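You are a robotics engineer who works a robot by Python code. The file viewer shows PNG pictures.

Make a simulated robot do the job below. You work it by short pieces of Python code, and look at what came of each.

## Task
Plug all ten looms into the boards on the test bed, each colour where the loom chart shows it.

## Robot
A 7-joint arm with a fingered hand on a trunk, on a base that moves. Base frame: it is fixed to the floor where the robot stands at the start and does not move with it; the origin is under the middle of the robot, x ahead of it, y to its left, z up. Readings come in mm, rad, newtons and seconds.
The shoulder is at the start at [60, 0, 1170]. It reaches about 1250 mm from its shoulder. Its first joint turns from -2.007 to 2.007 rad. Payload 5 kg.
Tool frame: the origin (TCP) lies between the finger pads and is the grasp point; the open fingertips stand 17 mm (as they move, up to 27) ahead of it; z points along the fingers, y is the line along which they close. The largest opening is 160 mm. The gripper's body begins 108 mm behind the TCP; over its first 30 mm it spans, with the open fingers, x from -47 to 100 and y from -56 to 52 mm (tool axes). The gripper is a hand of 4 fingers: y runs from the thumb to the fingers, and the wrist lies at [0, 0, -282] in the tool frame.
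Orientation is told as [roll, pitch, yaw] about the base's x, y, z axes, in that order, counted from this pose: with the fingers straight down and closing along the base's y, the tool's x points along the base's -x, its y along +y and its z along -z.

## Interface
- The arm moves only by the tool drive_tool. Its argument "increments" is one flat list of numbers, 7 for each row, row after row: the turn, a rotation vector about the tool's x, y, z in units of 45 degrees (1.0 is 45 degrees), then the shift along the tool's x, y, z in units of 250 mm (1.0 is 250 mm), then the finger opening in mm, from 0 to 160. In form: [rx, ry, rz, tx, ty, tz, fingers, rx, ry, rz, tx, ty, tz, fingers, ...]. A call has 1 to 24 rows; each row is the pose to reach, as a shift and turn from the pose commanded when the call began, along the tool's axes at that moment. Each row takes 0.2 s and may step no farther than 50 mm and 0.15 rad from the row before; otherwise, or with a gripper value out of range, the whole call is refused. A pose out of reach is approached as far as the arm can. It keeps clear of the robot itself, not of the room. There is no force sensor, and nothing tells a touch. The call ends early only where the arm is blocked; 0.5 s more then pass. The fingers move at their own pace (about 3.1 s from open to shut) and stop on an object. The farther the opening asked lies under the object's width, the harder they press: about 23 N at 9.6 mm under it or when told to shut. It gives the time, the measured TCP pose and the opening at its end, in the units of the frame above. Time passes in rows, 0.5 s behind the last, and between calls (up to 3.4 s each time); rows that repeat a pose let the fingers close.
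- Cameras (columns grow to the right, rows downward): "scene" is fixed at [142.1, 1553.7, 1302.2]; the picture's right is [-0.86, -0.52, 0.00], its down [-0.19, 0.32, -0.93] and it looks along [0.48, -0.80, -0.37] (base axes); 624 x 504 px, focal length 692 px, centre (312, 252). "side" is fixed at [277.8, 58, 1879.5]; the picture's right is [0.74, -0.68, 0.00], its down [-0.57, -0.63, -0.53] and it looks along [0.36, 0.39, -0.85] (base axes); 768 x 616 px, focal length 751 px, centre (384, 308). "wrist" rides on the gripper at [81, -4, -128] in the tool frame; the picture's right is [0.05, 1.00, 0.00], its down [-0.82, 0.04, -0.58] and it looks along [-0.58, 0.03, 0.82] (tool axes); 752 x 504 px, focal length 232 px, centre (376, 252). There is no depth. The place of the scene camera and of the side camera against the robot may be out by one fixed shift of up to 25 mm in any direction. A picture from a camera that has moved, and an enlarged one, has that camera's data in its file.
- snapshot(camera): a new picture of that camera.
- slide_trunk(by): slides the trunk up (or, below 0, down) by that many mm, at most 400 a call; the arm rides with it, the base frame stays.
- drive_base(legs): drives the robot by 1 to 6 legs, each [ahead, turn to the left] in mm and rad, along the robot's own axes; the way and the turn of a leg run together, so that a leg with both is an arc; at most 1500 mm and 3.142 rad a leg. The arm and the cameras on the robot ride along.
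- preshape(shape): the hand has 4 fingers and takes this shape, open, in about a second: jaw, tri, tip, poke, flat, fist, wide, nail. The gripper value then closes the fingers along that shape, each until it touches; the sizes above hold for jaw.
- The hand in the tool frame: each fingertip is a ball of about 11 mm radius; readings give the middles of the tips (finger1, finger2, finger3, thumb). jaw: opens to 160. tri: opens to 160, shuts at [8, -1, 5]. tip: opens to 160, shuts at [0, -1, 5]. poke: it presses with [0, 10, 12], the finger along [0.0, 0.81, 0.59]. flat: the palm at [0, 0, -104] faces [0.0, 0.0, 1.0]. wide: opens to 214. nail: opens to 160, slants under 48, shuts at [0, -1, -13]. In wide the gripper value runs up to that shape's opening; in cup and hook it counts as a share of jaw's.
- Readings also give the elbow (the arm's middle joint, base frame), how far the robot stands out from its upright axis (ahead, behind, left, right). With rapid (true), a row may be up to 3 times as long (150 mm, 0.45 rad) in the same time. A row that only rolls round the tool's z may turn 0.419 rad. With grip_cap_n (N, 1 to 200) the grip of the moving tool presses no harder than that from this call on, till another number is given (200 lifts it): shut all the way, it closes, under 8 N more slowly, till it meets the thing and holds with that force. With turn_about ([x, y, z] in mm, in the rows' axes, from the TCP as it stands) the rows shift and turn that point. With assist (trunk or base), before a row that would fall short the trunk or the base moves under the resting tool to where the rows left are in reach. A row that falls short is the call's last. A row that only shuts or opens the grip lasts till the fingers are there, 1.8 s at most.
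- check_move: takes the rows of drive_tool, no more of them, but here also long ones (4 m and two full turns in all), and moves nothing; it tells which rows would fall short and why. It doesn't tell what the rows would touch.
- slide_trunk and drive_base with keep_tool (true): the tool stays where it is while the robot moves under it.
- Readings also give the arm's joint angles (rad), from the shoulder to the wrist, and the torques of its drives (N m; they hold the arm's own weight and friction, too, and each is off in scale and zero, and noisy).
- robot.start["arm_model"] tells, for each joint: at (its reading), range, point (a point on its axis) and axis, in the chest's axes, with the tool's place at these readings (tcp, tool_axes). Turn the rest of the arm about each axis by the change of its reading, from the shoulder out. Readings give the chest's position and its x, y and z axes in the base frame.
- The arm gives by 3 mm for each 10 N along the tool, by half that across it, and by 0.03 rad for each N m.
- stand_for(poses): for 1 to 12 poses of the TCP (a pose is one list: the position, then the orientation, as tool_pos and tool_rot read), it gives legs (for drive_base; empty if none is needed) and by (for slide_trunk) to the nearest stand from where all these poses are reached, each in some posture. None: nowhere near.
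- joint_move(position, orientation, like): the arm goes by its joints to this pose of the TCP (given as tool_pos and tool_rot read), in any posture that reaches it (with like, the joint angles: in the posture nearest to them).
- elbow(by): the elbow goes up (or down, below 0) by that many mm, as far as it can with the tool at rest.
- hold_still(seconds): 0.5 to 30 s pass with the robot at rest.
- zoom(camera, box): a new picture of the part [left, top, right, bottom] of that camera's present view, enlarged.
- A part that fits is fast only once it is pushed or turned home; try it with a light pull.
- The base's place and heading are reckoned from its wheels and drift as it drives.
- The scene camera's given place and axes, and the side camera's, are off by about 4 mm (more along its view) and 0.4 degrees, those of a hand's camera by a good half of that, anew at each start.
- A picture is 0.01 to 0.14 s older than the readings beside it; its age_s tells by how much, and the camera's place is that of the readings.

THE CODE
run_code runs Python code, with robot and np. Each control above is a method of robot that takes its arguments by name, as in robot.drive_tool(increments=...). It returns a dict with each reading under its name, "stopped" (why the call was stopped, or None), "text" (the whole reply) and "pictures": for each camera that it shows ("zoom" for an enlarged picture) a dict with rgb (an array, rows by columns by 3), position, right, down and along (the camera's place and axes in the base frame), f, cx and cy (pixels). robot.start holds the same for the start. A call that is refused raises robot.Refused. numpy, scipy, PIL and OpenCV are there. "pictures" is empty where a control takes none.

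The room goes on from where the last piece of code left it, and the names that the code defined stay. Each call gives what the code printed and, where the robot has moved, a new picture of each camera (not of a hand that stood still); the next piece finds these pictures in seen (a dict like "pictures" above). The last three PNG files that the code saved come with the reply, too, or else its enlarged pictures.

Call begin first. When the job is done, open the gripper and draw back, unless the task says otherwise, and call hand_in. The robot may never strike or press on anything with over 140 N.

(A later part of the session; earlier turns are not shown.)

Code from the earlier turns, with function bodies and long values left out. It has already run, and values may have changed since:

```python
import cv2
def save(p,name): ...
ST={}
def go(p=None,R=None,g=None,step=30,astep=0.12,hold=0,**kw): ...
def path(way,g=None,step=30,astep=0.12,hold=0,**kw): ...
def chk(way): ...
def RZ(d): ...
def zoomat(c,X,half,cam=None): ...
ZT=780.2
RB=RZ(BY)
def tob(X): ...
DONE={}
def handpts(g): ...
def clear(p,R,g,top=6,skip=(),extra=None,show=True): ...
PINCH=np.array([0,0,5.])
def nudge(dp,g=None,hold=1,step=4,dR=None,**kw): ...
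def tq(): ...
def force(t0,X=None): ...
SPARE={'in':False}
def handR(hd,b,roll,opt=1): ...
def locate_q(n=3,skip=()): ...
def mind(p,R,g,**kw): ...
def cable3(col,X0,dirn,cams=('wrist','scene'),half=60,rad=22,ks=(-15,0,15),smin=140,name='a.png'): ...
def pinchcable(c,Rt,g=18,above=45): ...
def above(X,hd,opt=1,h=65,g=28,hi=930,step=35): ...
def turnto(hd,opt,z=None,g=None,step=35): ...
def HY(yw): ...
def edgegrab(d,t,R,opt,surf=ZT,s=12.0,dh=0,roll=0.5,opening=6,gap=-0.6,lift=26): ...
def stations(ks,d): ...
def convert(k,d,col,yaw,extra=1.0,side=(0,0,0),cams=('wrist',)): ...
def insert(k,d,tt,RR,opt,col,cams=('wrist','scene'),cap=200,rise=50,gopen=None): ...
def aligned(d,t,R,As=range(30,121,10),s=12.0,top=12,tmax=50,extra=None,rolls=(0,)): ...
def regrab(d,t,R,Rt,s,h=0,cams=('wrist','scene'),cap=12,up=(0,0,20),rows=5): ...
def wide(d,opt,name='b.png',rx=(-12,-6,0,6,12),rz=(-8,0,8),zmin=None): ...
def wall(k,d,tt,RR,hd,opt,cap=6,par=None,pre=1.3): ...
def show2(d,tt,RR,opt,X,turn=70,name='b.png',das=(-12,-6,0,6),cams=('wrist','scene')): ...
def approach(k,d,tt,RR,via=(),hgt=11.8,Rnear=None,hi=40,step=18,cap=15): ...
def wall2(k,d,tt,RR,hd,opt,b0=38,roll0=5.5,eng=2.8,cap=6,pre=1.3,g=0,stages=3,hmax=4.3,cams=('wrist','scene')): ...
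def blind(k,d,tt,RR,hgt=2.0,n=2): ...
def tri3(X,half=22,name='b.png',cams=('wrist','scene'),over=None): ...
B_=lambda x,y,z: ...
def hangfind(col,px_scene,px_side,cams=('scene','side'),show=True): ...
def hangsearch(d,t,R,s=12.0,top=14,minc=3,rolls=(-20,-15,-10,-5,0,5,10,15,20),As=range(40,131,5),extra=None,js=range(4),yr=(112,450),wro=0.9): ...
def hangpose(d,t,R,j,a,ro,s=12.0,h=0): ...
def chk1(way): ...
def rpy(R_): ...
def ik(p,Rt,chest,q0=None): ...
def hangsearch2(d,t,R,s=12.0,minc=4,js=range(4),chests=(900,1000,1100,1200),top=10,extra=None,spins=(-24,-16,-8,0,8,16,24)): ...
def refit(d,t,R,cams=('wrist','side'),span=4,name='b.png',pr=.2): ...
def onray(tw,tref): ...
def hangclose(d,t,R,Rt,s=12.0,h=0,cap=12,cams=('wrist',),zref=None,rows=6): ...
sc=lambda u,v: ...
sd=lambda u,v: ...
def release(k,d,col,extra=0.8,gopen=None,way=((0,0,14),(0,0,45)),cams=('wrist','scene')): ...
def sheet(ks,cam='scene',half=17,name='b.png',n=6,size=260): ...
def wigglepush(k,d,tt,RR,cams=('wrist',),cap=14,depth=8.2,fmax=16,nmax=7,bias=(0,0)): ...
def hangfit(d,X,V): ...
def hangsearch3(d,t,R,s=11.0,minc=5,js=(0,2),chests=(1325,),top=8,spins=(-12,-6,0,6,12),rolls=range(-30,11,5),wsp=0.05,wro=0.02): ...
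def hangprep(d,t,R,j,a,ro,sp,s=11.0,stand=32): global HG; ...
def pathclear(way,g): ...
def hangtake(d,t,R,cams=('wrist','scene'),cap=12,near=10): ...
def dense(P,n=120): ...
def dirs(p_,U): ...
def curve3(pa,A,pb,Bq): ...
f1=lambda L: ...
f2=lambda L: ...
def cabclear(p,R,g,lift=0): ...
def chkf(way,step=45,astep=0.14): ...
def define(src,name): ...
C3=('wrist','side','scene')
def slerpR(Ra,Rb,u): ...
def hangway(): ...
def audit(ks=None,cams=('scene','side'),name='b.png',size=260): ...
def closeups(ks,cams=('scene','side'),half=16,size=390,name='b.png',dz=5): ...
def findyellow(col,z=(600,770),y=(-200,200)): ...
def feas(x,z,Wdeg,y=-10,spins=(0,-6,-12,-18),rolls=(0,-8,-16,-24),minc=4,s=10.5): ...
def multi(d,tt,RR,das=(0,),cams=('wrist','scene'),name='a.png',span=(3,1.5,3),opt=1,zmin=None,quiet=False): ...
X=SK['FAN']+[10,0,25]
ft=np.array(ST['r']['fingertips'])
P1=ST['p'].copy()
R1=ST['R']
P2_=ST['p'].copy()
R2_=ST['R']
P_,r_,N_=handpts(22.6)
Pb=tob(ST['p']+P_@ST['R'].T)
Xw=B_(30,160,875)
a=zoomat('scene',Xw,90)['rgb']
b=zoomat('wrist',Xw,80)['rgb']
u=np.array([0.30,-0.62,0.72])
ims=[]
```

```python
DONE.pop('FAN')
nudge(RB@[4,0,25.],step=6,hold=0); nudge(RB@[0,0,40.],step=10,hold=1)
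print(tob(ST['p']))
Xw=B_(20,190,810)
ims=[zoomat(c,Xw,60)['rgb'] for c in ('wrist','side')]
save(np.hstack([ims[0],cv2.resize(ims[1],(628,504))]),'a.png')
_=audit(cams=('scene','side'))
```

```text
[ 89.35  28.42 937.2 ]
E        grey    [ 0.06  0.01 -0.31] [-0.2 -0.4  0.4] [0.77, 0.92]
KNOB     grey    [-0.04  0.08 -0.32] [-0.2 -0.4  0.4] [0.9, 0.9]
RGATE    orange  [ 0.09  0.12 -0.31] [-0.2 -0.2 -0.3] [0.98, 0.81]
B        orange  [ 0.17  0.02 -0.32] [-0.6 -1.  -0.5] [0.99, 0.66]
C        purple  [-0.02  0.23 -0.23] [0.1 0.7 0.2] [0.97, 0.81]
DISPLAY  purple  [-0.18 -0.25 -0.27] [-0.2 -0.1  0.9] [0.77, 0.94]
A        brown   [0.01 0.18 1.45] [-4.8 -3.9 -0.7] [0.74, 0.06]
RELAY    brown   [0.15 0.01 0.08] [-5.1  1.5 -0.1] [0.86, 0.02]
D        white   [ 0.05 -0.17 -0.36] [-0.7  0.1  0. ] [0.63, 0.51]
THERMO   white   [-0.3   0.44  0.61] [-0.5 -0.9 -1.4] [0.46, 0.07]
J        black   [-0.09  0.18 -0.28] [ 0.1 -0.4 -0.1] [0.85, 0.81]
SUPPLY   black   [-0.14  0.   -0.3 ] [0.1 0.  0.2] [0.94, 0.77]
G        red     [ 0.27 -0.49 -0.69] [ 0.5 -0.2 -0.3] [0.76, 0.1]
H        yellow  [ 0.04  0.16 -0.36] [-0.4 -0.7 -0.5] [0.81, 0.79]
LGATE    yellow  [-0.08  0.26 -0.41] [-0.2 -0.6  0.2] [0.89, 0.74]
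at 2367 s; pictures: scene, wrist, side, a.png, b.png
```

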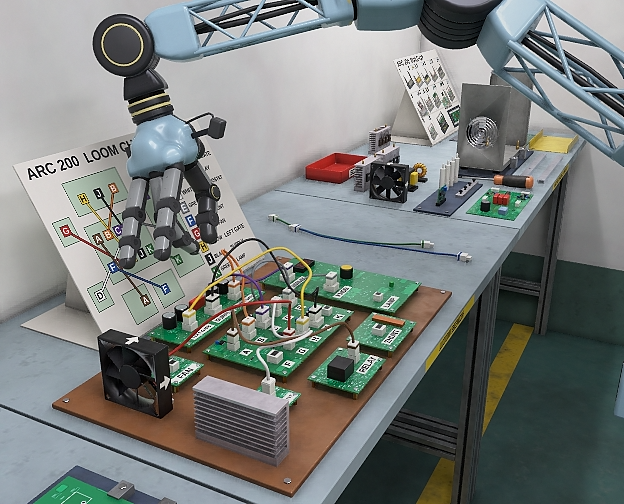

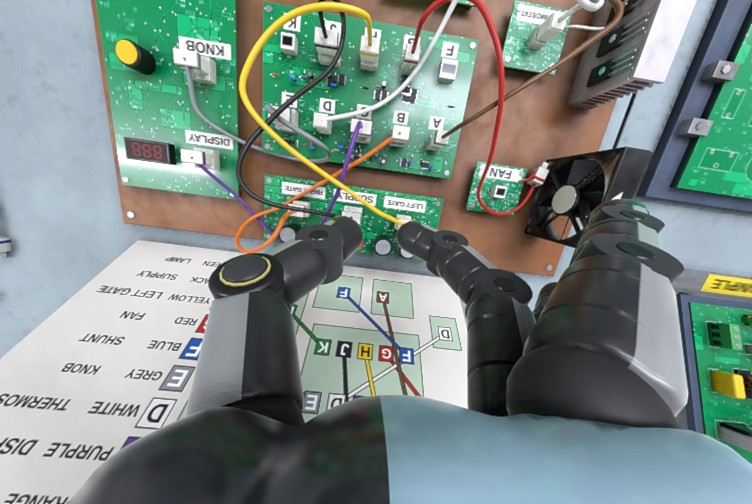

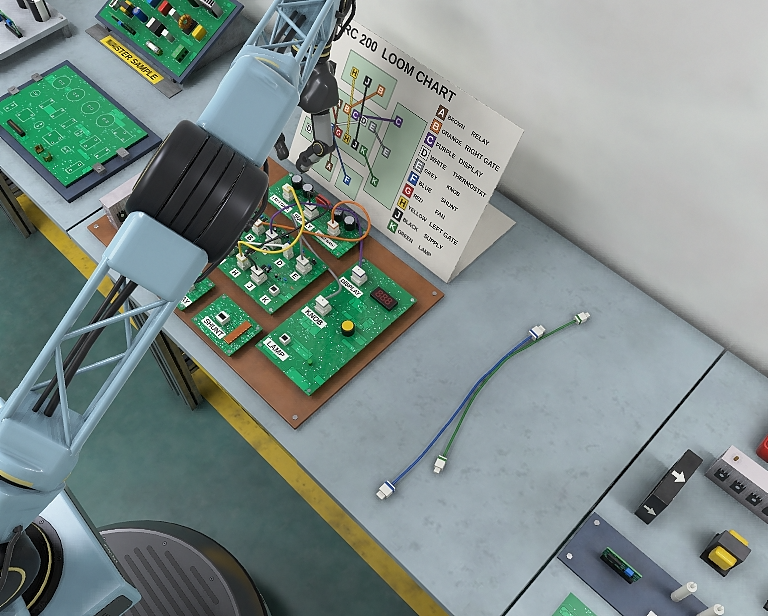

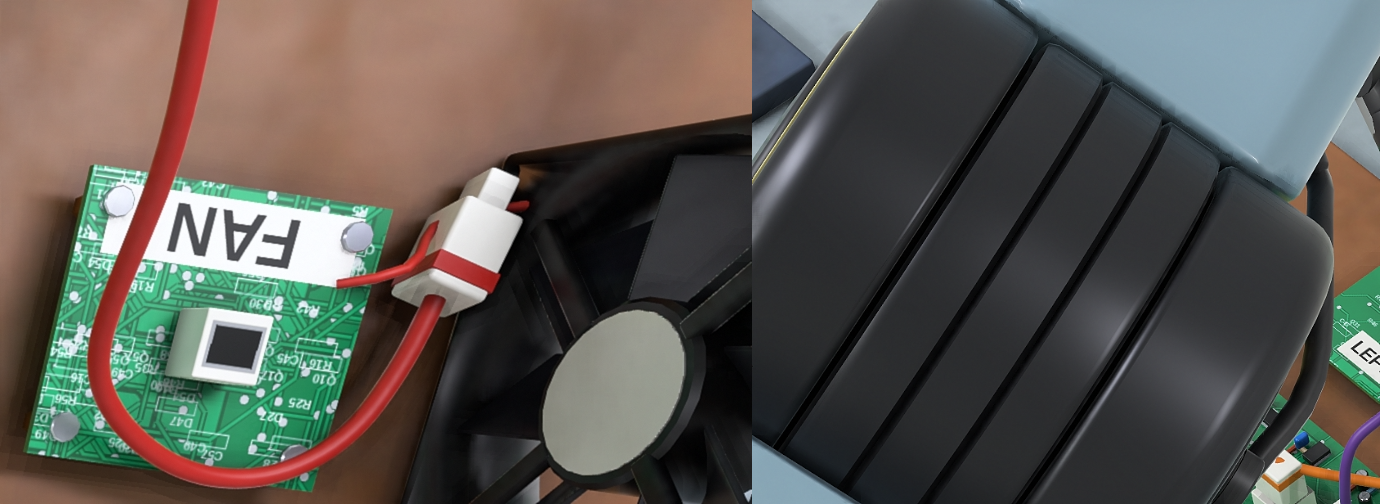

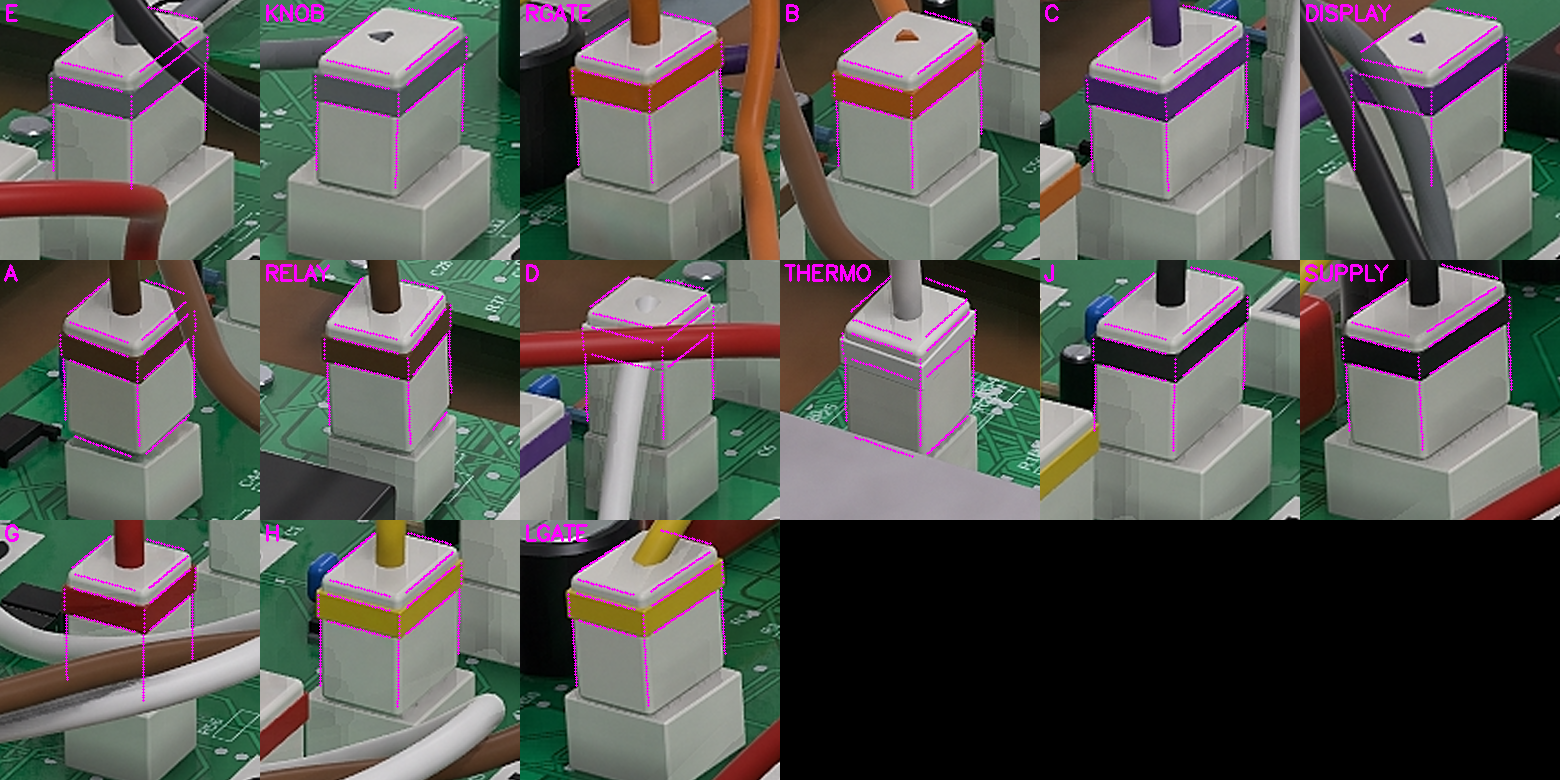

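```python
go(B_(40,0,985),ST['R'],step=25)
go(B_(-40,-60,1000),HY(364),step=30,astep=0.12)
turnto(195,1)
X=np.array([534,341,ZT+6.]); above(X,195,1,hi=1000)
print(ST['q'],ST['r']['chest position'])
save(np.hstack([cv2.resize(zoomat('side',B_(-50,70,830),150)['rgb'],(780,626)),cv2.resize(zoomat('scene',B_(-50,70,830),150)['rgb'],(775,626))]),'b.png')
```

```text
[ 0.45  0.29  0.04  2.17 -0.06  0.66  0.92] [14.5, 563.4, 998.0]
at 2378 s; pictures: scene, wrist, side, b.png
```

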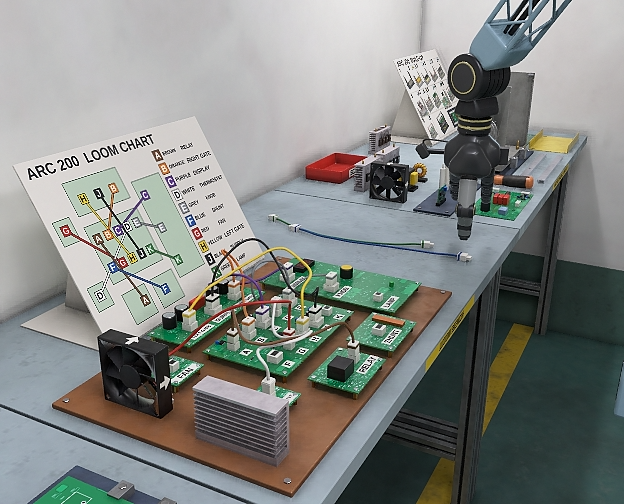

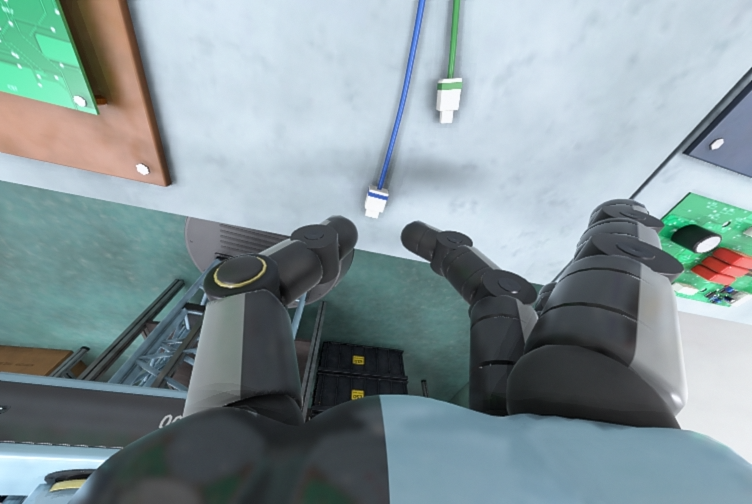

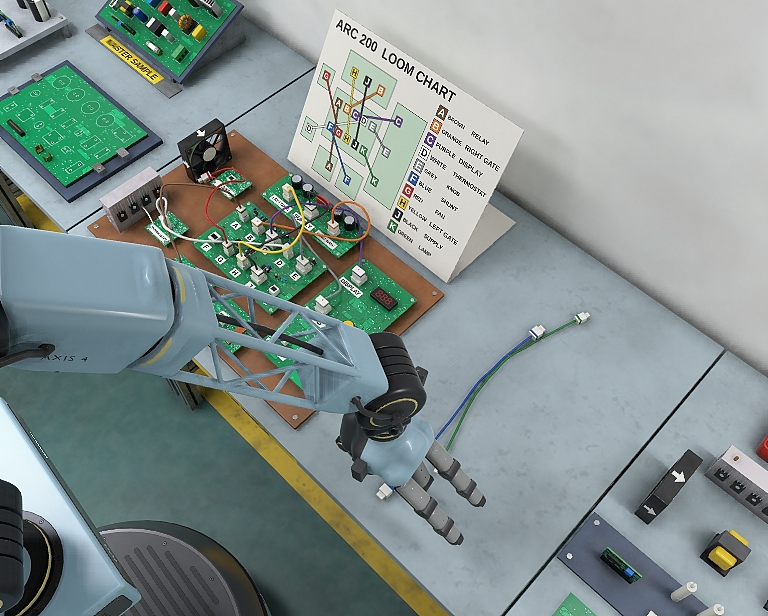

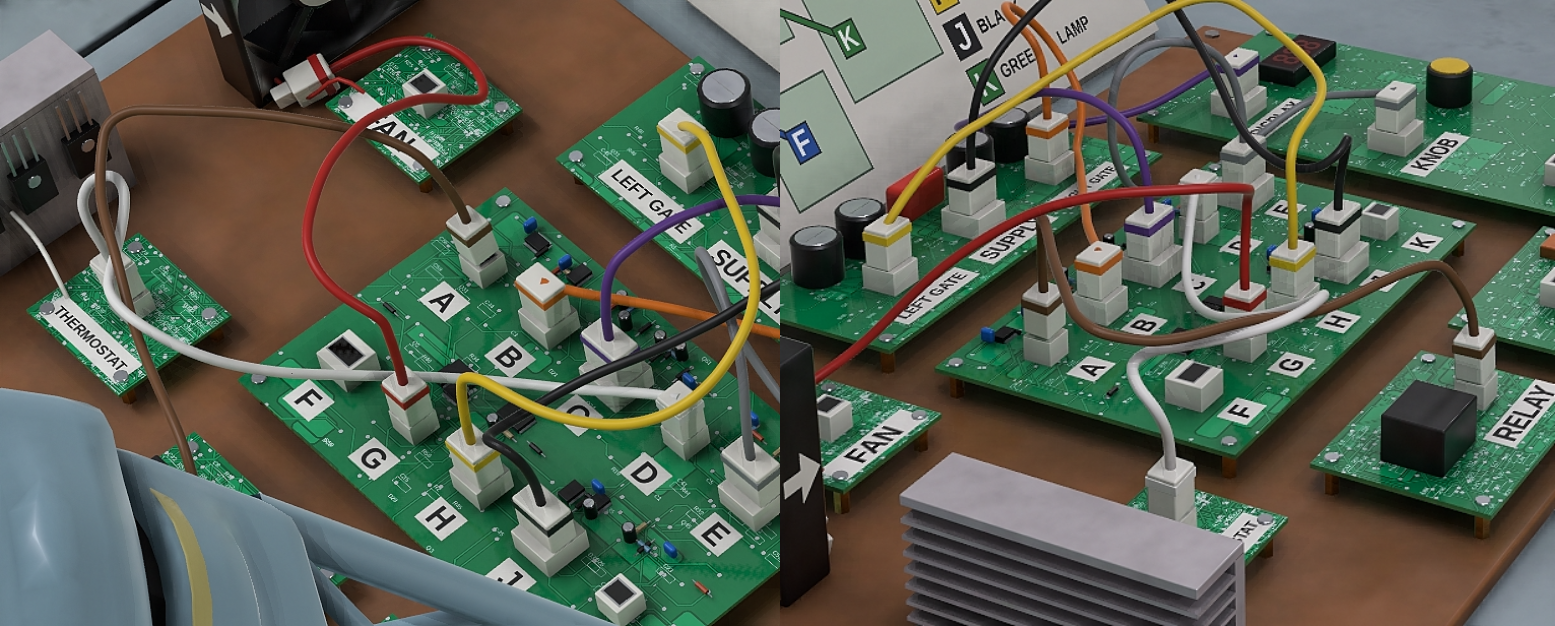

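```python
def dens(P,st=4):
    P=np.array(P,float); s=np.r_[0,np.cumsum(np.linalg.norm(np.diff(P,axis=0),axis=1))]; u=np.arange(0,s[-1],st); return np.c_[[np.interp(u,s,P[:,i]) for i in range(P.shape[1])]].T
def rays(p,U):
    D=p['along']+((U[:,0]-p['cx'])/p['f'])[:,None]*p['right']+((U[:,1]-p['cy'])/p['f'])[:,None]*p['down']; return D/np.linalg.norm(D,axis=1)[:,None]
def curve3(pa,A,pb,Bq):
    A,Bq=dens(A,3),dens(Bq,3); da,db=rays(pa,A),rays(pb,Bq); w0=pa['position']-pb['position']
    b=da@db.T; d_=(da@w0)[:,None]; e_=(db@w0)[None]; den=1-b*b; sa=(b*e_-d_)/den; sb=(e_-b*d_)/den
    Xa=pa['position']+sa[...,None]*da[:,None]; Xb=pb['position']+sb[...,None]*db[None]; C=np.linalg.norm(Xa-Xb,axis=2)**2; n,m=C.shape
    D=np.full((n+1,m+1),1e12); D[0,0]=0
    for i in range(n):
        for j in range(m): D[i+1,j+1]=C[i,j]+min(D[i,j],D[i,j+1]+0.4,D[i+1,j]+0.4)
    i,j=n,m; o=[]
    while i>0 and j>0:
        o.append(np.r_[(Xa[i-1,j-1]+Xb[i-1,j-1])/2,C[i-1,j-1]**.5]); k=np.argmin([D[i-1,j-1],D[i-1,j]+0.4,D[i,j-1]+0.4]); i,j=(i-1,j-1) if k==0 else (i-1,j) if k==1 else (i,j-1)
    o=np.array(o[::-1]); from scipy.ndimage import gaussian_filter1d as gf; return dens(gf(o,3,axis=0,mode='nearest'),3)
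pa=zoomat('side',B_(-50,70,830),150); pb=zoomat('scene',B_(-50,70,830),150)
fa=lambda L:np.array(L,float)*768/780; fb=lambda L:(np.array(L,float)-[780,0])*624/775
CAB={}
CAB['red']=curve3(pa,fa([(403,383),(392,335),(378,315),(335,285),(310,250),(312,210),(335,160),(360,125),(395,105),(440,99),(478,100),(484,85),(470,58)]),pb,fb([(1244,290),(1245,240),(1248,190),(1220,188),(1150,188),(1080,197),(1030,213),(980,238),(930,275),(880,330),(850,360),(815,385)]))
CAB['brown']=curve3(pa,fa([(467,215),(445,175),(410,140),(370,125),(300,115),(200,110),(130,110),(108,122),(100,160),(108,220),(130,290),(155,370),(178,440),(190,470)]),pb,fb([(1043,292),(1043,250),(1043,215),(1050,240),(1065,290),(1085,325),(1130,340),(1200,335),(1280,318),(1350,295),(1400,272),(1430,265)]))
CAB['white']=curve3(pa,fa([(690,392),(620,392),(520,385),(400,376),(300,370),(230,358),(170,335),(125,310),(108,285),(112,240),(122,200),(112,178),(92,180),(82,205),(95,240),(108,262)]),pb,fb([(1192,195),(1187,250),(1190,290),(1210,313),(1250,315),(1300,300),(1322,293),(1318,305),(1280,322),(1220,335),(1170,345),(1140,355),(1133,375),(1150,410),(1165,435),(1168,465)]))
for k,c in CAB.items(): print(k,len(c)*3); print(np.c_[tob(c[::7,:3]),c[::7,3]].round(0).astype(int).tolist())
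```

```text
red 270
[[-68, 40, 832, 0], [-68, 39, 853, 0], [-71, 42, 873, 0], [-75, 59, 884, 0], [-68, 77, 890, 0], [-51, 89, 891, 0], [-34, 100, 889, 0], [-16, 109, 882, 0], [1, 116, 871, 0], [16, 120, 858, 0], [29, 127, 843, 0], [41, 135, 827, 0], [54, 144, 814, 0]]
brown 318
[[-1, 83, 835, 2], [-4, 84, 856, 0], [-9, 93, 873, 2], [-20, 108, 882, 2], [-33, 124, 886, 0], [-47, 140, 887, 0], [-61, 156, 887, 0], [-76, 171, 887, 0], [-93, 172, 882, 0], [-106, 157, 877, 0], [-116, 139, 873, 0], [-125, 120, 871, 0], [-133, 101, 869, 0], [-142, 81, 869, 0], [-150, 62, 870, 0], [-153, 46, 863, 8]]
white 339
[[4, -37, 824, 5], [-7, -21, 823, 0], [-16, -3, 817, 0], [-27, 14, 813, 0], [-41, 30, 814, 0], [-56, 44, 819, 0], [-72, 54, 827, 0], [-89, 62, 837, 0], [-104, 70, 848, 0], [-118, 81, 859, 0], [-129, 96, 867, 1], [-132, 116, 873, 0], [-122, 134, 873, 0], [-107, 149, 871, 0], [-98, 167, 869, 0], [-109, 175, 855, 0], [-111, 169, 836, 1]]
at 2378 s; pictures: 6100_zoom.png, 6101_zoom.png
```

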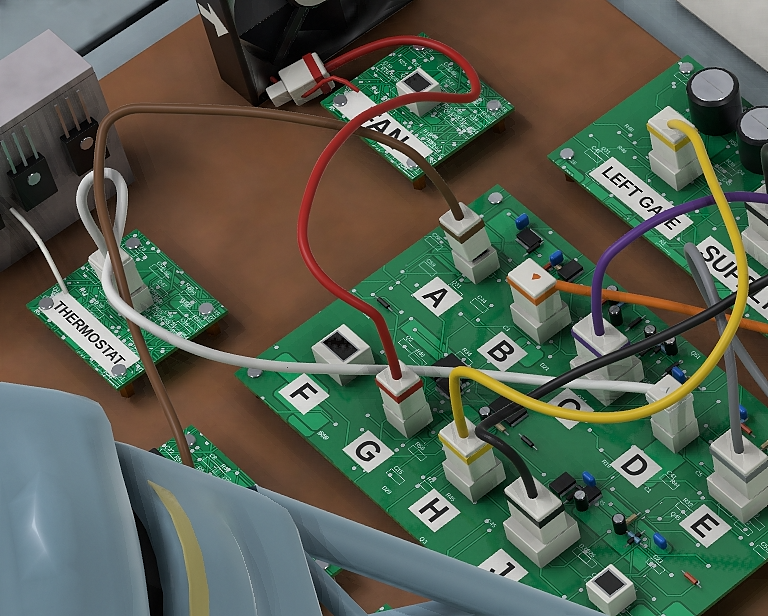

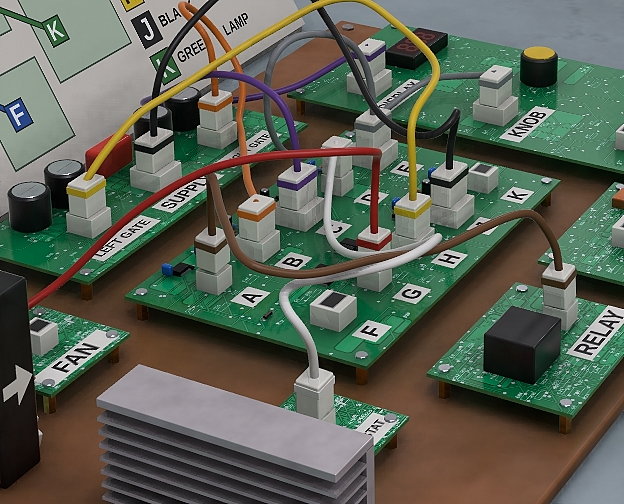

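```python
pa=zoomat('side',B_(25,-45,850),150); pb=zoomat('scene',B_(25,-45,850),150)
def gridimg(im,st=50):
    im=im.copy()
    for x in range(0,im.shape[1],st):
        cv2.line(im,(x,0),(x,8),(255,0,255),1); cv2.putText(im,str(x),(x+2,18),0,0.33,(255,0,255),1)
    for y in range(0,im.shape[0],st):
        cv2.line(im,(0,y),(8,y),(255,0,255),1); cv2.putText(im,str(y),(10,y+4),0,0.33,(255,0,255),1)
    return im
save(gridimg(pa['rgb']),'a.png'); save(gridimg(pb['rgb']),'b.png')
```

```text
at 2378 s; pictures: a.png, b.png
```

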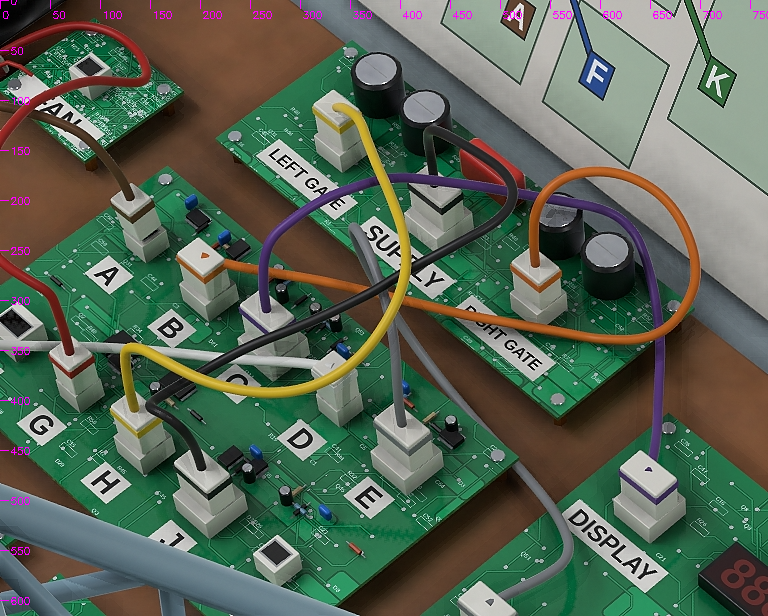

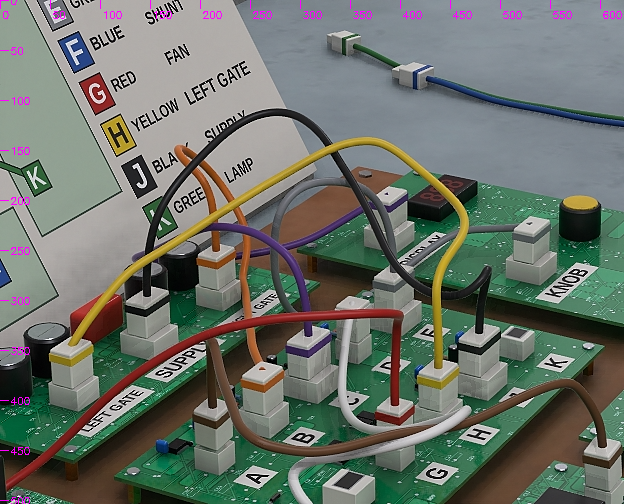

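```python
CAB['yellow']=curve3(pa,[(338,106),(358,118),(385,175),(402,230),(406,280),(390,325),(355,368),(305,390),(240,387),(180,368),(145,349),(127,350),(128,380),(135,411)],pb,[(73,343),(100,305),(130,267),(190,228),(260,185),(320,155),(365,141),(400,152),(440,183),(464,220),(450,255),(438,285),(438,330),(438,368)])
CAB['black']=curve3(pa,[(433,180),(429,140),(436,128),(470,145),(505,178),(513,200),(490,228),(420,265),(330,310),(240,350),(170,390),(150,403),(180,425),(197,450),(203,470)],pb,[(148,295),(150,250),(160,205),(200,155),(245,120),(280,112),(315,130),(350,185),(385,250),(415,288),(455,294),(480,285),(486,268),(483,300),(480,332)])
CAB['grey']=curve3(pa,[(400,425),(393,340),(378,275),(355,228),(358,245),(385,295),(440,385),(500,455),(555,510),(570,545),(545,575),(500,597)],pb,[(393,272),(385,220),(365,188),(330,180),(295,195),(277,230),(280,280),(300,310),(340,310),(380,285),(420,255),(470,232),(515,228)])
CAB['orange']=curve3(pa,[(225,264),(350,288),(480,313),(600,338),(655,338),(688,305),(696,260),(680,215),(640,182),(595,171),(555,182),(537,215),(535,266)],pb,[(260,365),(250,335),(246,290),(247,240),(235,205),(210,172),(185,149),(178,150),(190,165),(210,195),(216,225),(216,252)])
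CAB['purple']=curve3(pa,[(265,310),(265,250),(285,215),(335,188),(400,177),(480,185),(570,198),(620,213),(648,255),(658,320),(660,400),(655,455)],pb,[(308,335),(305,290),(285,250),(250,230),(215,226),(170,238),(135,256),(150,262),(200,258),(270,247),(330,225),(375,200)])
for k in ('yellow','black','grey','orange','purple'):
    c=CAB[k]; print(k,len(c)*3,'err',c[:,3].mean().round(1)); print(np.c_[tob(c[::9,:3]),c[::9,3]].round(0).astype(int).tolist())
from scipy.spatial import cKDTree
def cabclear(p,R,g,skip=(),top=4,show=False):
    P,r,N=handpts(g); Pw=p+P@R.T; out=[]
    for k,c in CAB.items():
        if k in skip: continue
        dd_,ii=cKDTree(c[:,:3]).query(Pw); dd_=dd_-r-1.7; j=dd_.argmin(); out.append((round(float(dd_[j]),1),k,str(N[j]),tuple(int(v) for v in tob(c[ii[j],:3]))))
    out.sort()
    if show: print(out[:top])
    return out
c=CAB['red'][:,:3]; res=[]
for i in range(len(c)-22,len(c)-1,3):
    tg=c[min(i+2,len(c)-1)]-c[i-2]; tg/=np.linalg.norm(tg)
    for yw in range(150,451,15):
        for ro in (0,15,30):
            for b in (-20,0,20):
                Rt=handR(yw,b,ro,1)
                if abs(Rt[:,1]@tg)>0.4: continue
                p=c[i]-Rt@PINCH; SPARE['in']=False; m1=min(mind(p,Rt,18)[0],cabclear(p,Rt,18,skip=('red',))[0][0])
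                if m1<3: continue
                SPARE['in']=True; m2=min(mind(p,Rt,3)[0],cabclear(p,Rt,3,skip=('red',))[0][0])
                res.append((round(min(m1,m2),1),i,tuple(int(v) for v in tob(c[i])),yw,b,ro,round(float(Rt[:,1]@tg),2),round(float(Rt[:,2]@tg),2)))
SPARE['in']=False
res.sort(reverse=True); print(len(c))
for i in sorted(set(r[1] for r in res)): print([r for r in res if r[1]==i][:4])
```

```text
yellow 348 err 0.2
[[91, 57, 833, 0], [81, 41, 852, 0], [74, 19, 864, 0], [62, -3, 873, 0], [50, -26, 882, 0], [37, -48, 890, 0], [21, -68, 897, 0], [-2, -82, 894, 0], [-26, -78, 884, 0], [-46, -61, 880, 0], [-58, -37, 879, 0], [-66, -13, 879, 0], [-67, -1, 856, 0]]
black 330 err 0.3
[[90, 0, 834, 1], [88, -3, 860, 0], [88, -20, 879, 0], [81, -42, 894, 0], [74, -67, 901, 0], [53, -78, 902, 0], [29, -68, 894, 0], [8, -55, 883, 0], [-12, -41, 871, 0], [-33, -28, 861, 0], [-58, -21, 857, 0], [-73, -35, 864, 0], [-69, -41, 838, 0]]
grey 327 err 0.3
[[0, -79, 832, 1], [3, -76, 859, 0], [12, -64, 880, 0], [23, -41, 885, 0], [31, -25, 867, 0], [35, -31, 841, 0], [36, -46, 819, 0], [33, -70, 807, 0], [30, -96, 803, 0], [26, -122, 805, 0], [20, -148, 810, 0], [1, -163, 819, 0], [-24, -164, 827, 2]]
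orange 333 err 0.3
[[7, 31, 828, 1], [23, 11, 822, 0], [39, -10, 817, 0], [55, -32, 815, 0], [70, -54, 812, 0], [85, -77, 810, 0], [99, -99, 811, 0], [114, -116, 824, 0], [129, -113, 846, 0], [131, -95, 865, 0], [119, -73, 874, 0], [99, -61, 866, 0], [91, -60, 841, 0]]
purple 339 err 0.3
[[0, 1, 833, 0], [5, 0, 859, 0], [24, -1, 875, 0], [50, -7, 872, 0], [73, -16, 862, 0], [95, -27, 850, 0], [115, -38, 836, 0], [134, -51, 822, 0], [139, -73, 810, 0], [124, -95, 806, 0], [106, -115, 807, 0], [87, -134, 811, 0], [69, -151, 820, 0]]
90
[(21.0, 68, (26, 124, 847), 225, 0, 30, -0.28, 0.69), (19.2, 68, (26, 124, 847), 240, -20, 30, -0.13, 0.51), (17.7, 68, (26, 124, 847), 240, -20, 15, 0.07, 0.52), (16.6, 68, (26, 124, 847), 390, -20, 30, -0.3, 0.87)]
[(16.5, 71, (31, 128, 840), 240, -20, 15, 0.05, 0.53), (16.0, 71, (31, 128, 840), 255, -20, 15, 0.19, 0.59), (14.3, 71, (31, 128, 840), 225, 0, 30, -0.3, 0.69), (13.0, 71, (31, 128, 840), 255, -20, 30, -0.03, 0.61)]
[(10.7, 74, (36, 131, 834), 255, -20, 15, 0.21, 0.6), (10.7, 74, (36, 131, 834), 240, -20, 15, 0.07, 0.53), (7.9, 74, (36, 131, 834), 240, 0, 15, 0.07, 0.79), (7.5, 74, (36, 131, 834), 240, 0, 30, -0.14, 0.78)]
[(5.4, 77, (41, 134, 827), 255, 0, 15, 0.26, 0.83), (5.4, 77, (41, 134, 827), 240, 0, 15, 0.12, 0.79), (4.0, 77, (41, 134, 827), 270, -20, 15, 0.37, 0.69), (4.0, 77, (41, 134, 827), 255, -20, 15, 0.26, 0.61)]
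[(-10.3, 80, (46, 137, 820), 390, -20, 30, -0.26, 0.85), (-10.3, 80, (46, 137, 820), 345, 20, 30, 0.15, 0.68), (-13.6, 80, (46, 137, 820), 375, 0, 30, -0.1, 0.74), (-14.3, 80, (46, 137, 820), 345, 0, 30, 0.15, 0.89)]
at 2378 s; pictures: none, as the robot has not moved
```

```python
c=CAB['red'][71,:3]; Rt=handR(240,-20,15,1); SPARE['in']=False
for up in (90,60,45,30,15,0):
    p=c+[0,0,up]-Rt@PINCH; print(up,mind(p,Rt,18),cabclear(p,Rt,18)[:2])
way=[(np.r_[ST['p'][:2],1000],HY(200)),(B_(-40,20,1010),HY(225)),(c+[0,0,130],Rt),(c+[0,0,50]-Rt@PINCH,Rt)]; print(chk(way))
path(way,g=18,step=32,hold=1,grip_cap_n=200); locate_q()
tg=CAB['red'][74,:3]-CAB['red'][68,:3]
cc=cable3('red',c,tg,cams=C3,rad=12)
```

```text
90 (75.3, 'fan', 'tj') [(43.0, 'red', 'tnail', (-8, 112, 877)), (45.9, 'brown', 'tnail', (-23, 112, 883))]
60 (52.6, 'fan', 'tprox') [(19.6, 'red', 'tnail', (0, 115, 871)), (33.8, 'brown', 'tnail', (-20, 108, 881))]
45 (41.0, 'fan', 'tprox') [(11.8, 'red', 'tnail', (7, 117, 865)), (32.8, 'brown', 'tj', (-33, 124, 886))]
30 (31.3, 'fan', 'tprox') [(7.7, 'red', 'ttip', (14, 119, 859)), (31.4, 'brown', 'tj', (-33, 124, 886))]
15 (24.8, 'fan', 'tprox') [(5.4, 'red', 'ttip', (22, 122, 851)), (33.2, 'brown', 'tprox', (-54, 149, 886))]
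0 (17.4, 'fanb', 'tnail') [(7.0, 'red', 'ftip', (32, 129, 838)), (33.9, 'brown', 'tprox', (-54, 149, 886))]
every row is in reach
fingertips at the last pose, as now bent (base frame): [[828.0, 905.0, 933.0], [728.0, 922.0, 898.0], [795.0, 859.0, 953.0], [685.0, 948.0, 886.0]]
[[ 21.3 124.9 851.9   1.4]
 [ 31.  128.4 840.7   1.5]
 [ 40.7 132.  829.5   1.2]]
at 2385 s; pictures: scene, wrist, side, a.png
```

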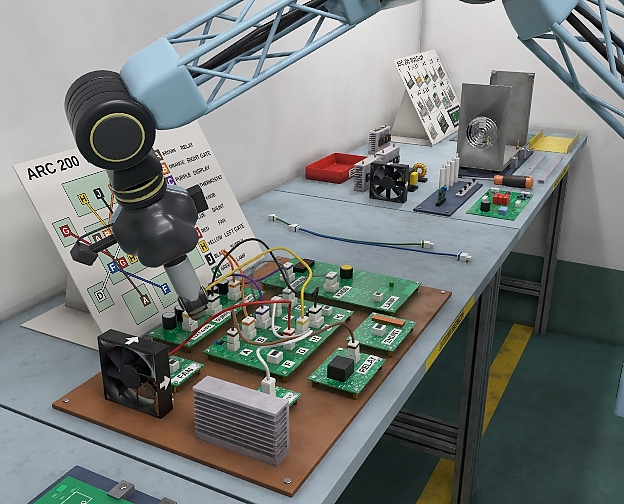

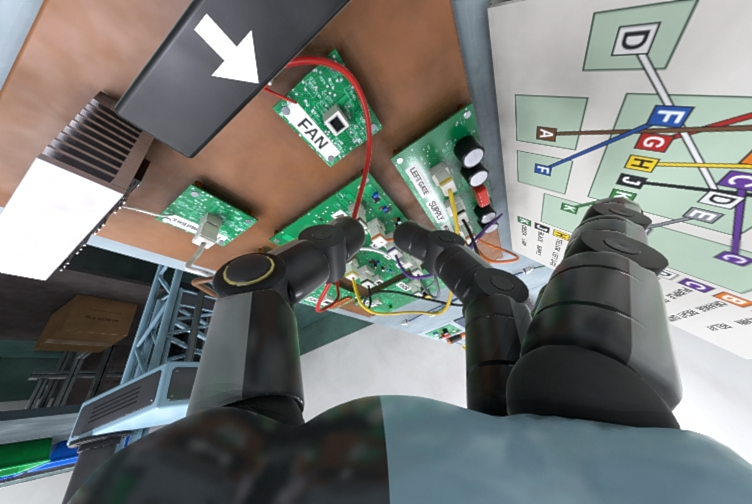

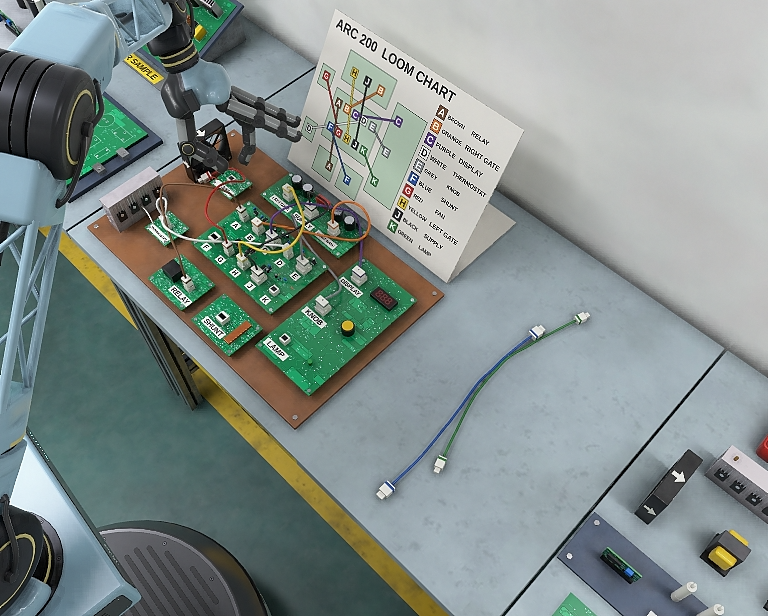

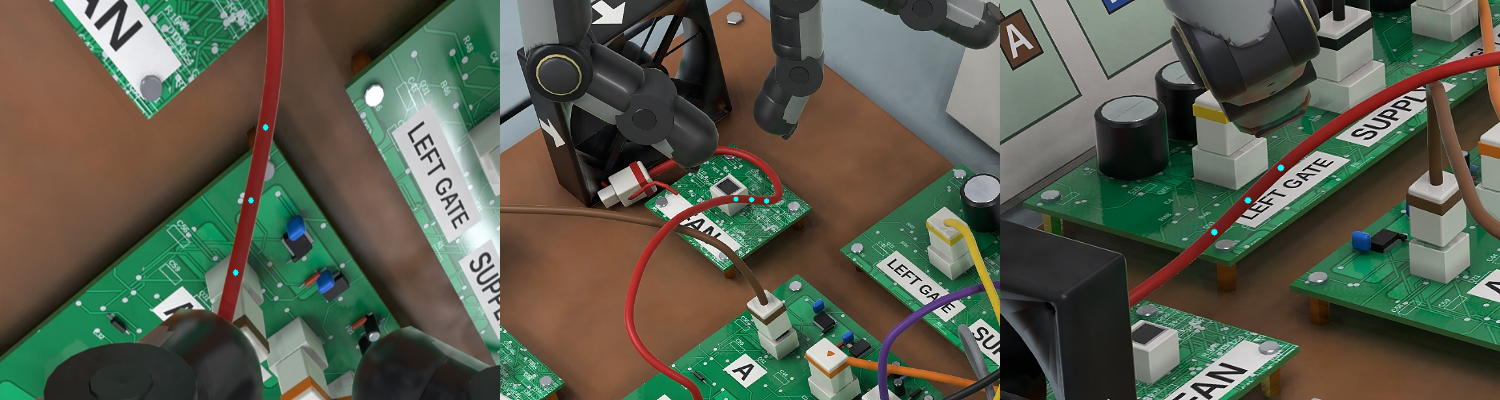

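```python
c=cc[1]+(cc[2]-cc[1])*0.2
pinchcable(c,Rt,g=18,above=40); print('g',ST['r']['grip_width'])
t0=tq(); nudge(RB@[-5,-8,45.],step=10,hold=1); print('g',ST['r']['grip_width'],force(t0).round(1))
```

```text
[(15.2, 'fanb', 'tnail'), (19.2, 'fan', 'tprox'), (21.5, 'sFAN', 'ttip')]
g 0.0
g 0.0 [ 0.1 -0.   0.2]
at 2391 s; pictures: scene, wrist, side, 6120_zoom.png, 6121_zoom.png, 6122_zoom.png
```

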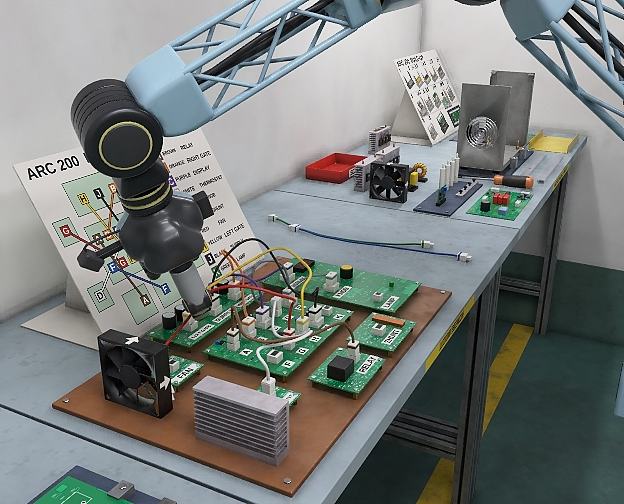

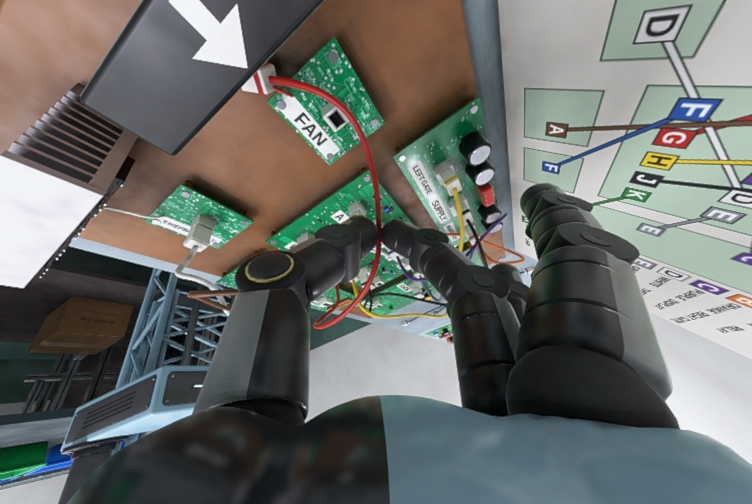

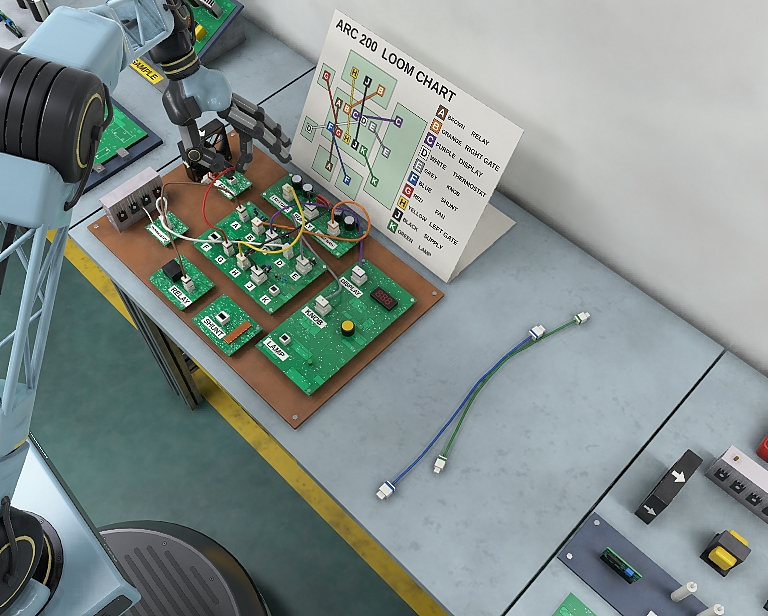

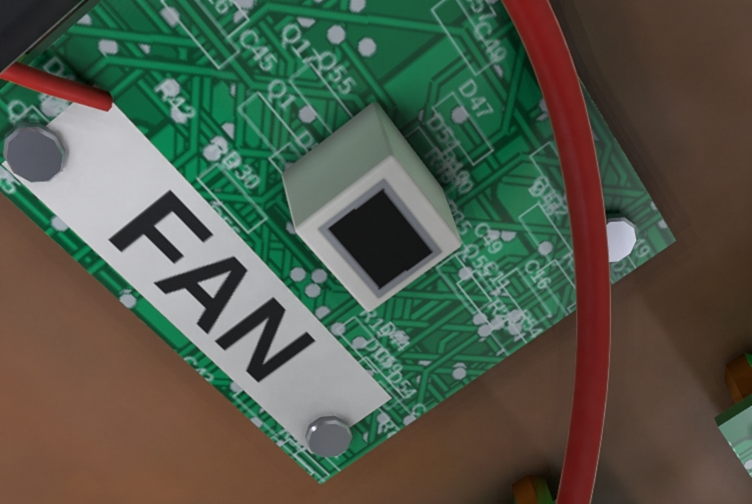

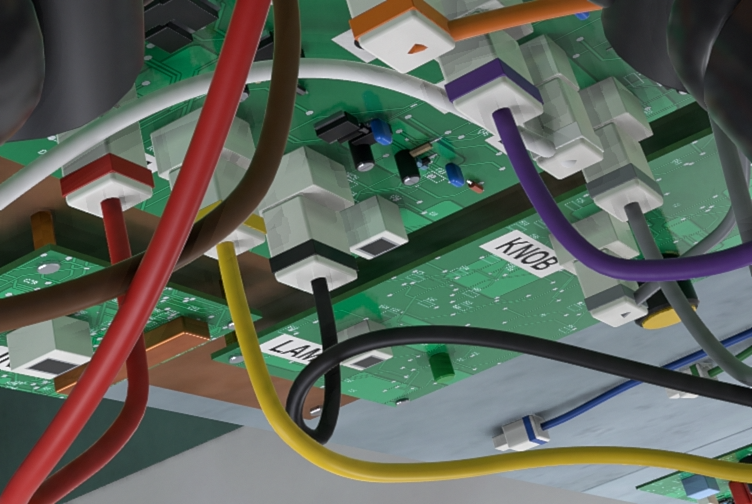

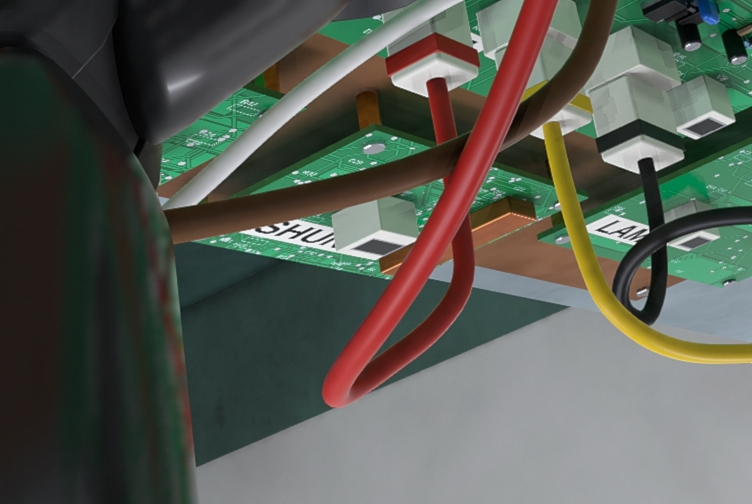

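```python
def gopw(L,step=18,astep=0.1,hold=1,**kw):
    way=[(np.array(c_,float)-R_@PINCH,R_) for c_,R_ in L]; s=chk(way); assert s.startswith('every'),s
    return path(way,step=step,astep=astep,hold=hold,**kw)
gopw([(B_(18,110,940),Rt),(B_(-5,85,1000),handR(255,-20,10,1))],hold=2)
print(ST['r']['grip_width'],ST['q'])
Xw=B_(-10,100,910); save(np.hstack([zoomat('scene',Xw,160)['rgb'],cv2.resize(zoomat('side',Xw,160)['rgb'],(628,504))]),'b.png')
```

```text
0.0 [-0.35  0.56  0.45  1.46 -0.56  1.43  1.2 ]
at 2393 s; pictures: scene, wrist, side, b.png
```

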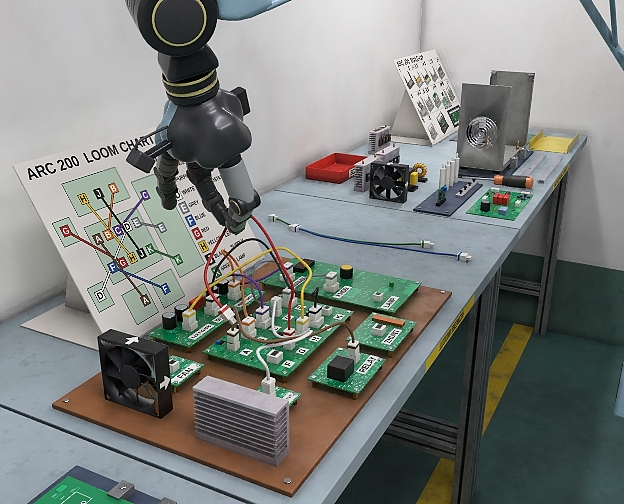

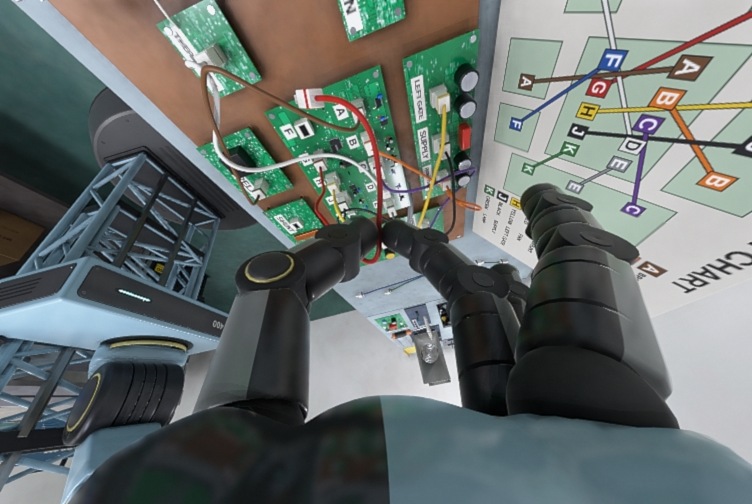

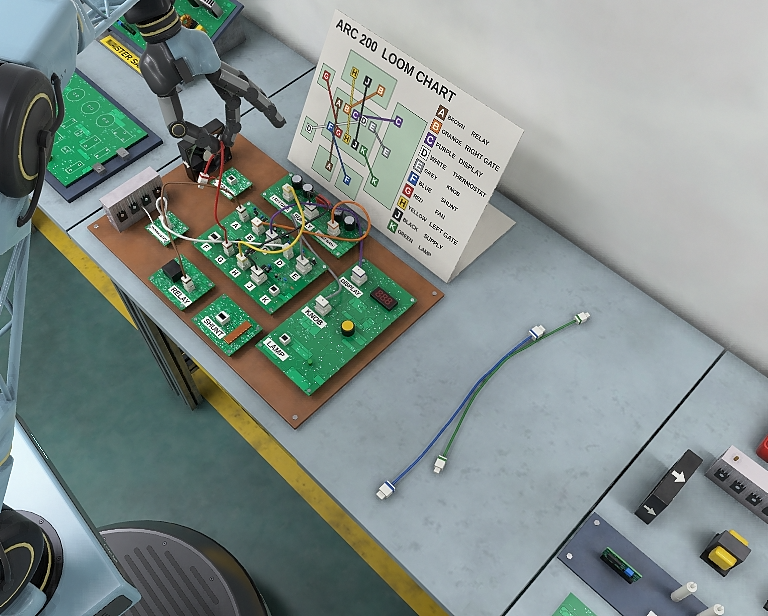

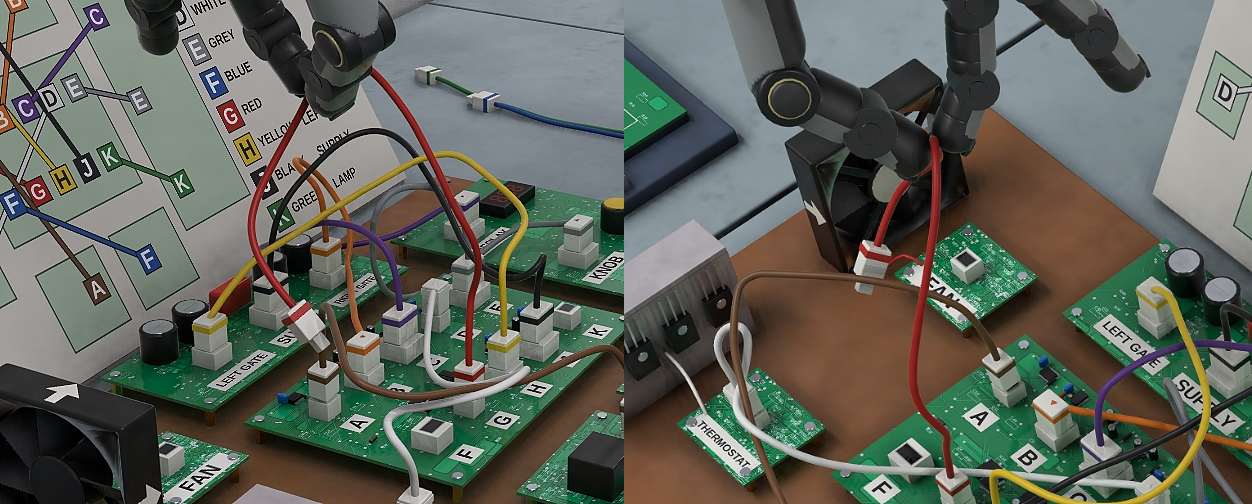

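```python
gopw([(B_(-25,70,1003),handR(260,0,6,1)),(B_(-50,58,1005),handR(280,20,3,1))],hold=2)
print(ST['r']['grip_width'],ST['q'])
Xw=B_(-60,70,920); save(np.hstack([zoomat('scene',Xw,160)['rgb'],cv2.resize(zoomat('side',Xw,160)['rgb'],(628,504))]),'b.png')
```

```text
0.0 [0.31 0.36 0.82 1.83 0.07 0.92 0.22]
at 2396 s; pictures: scene, wrist, side, b.png
```

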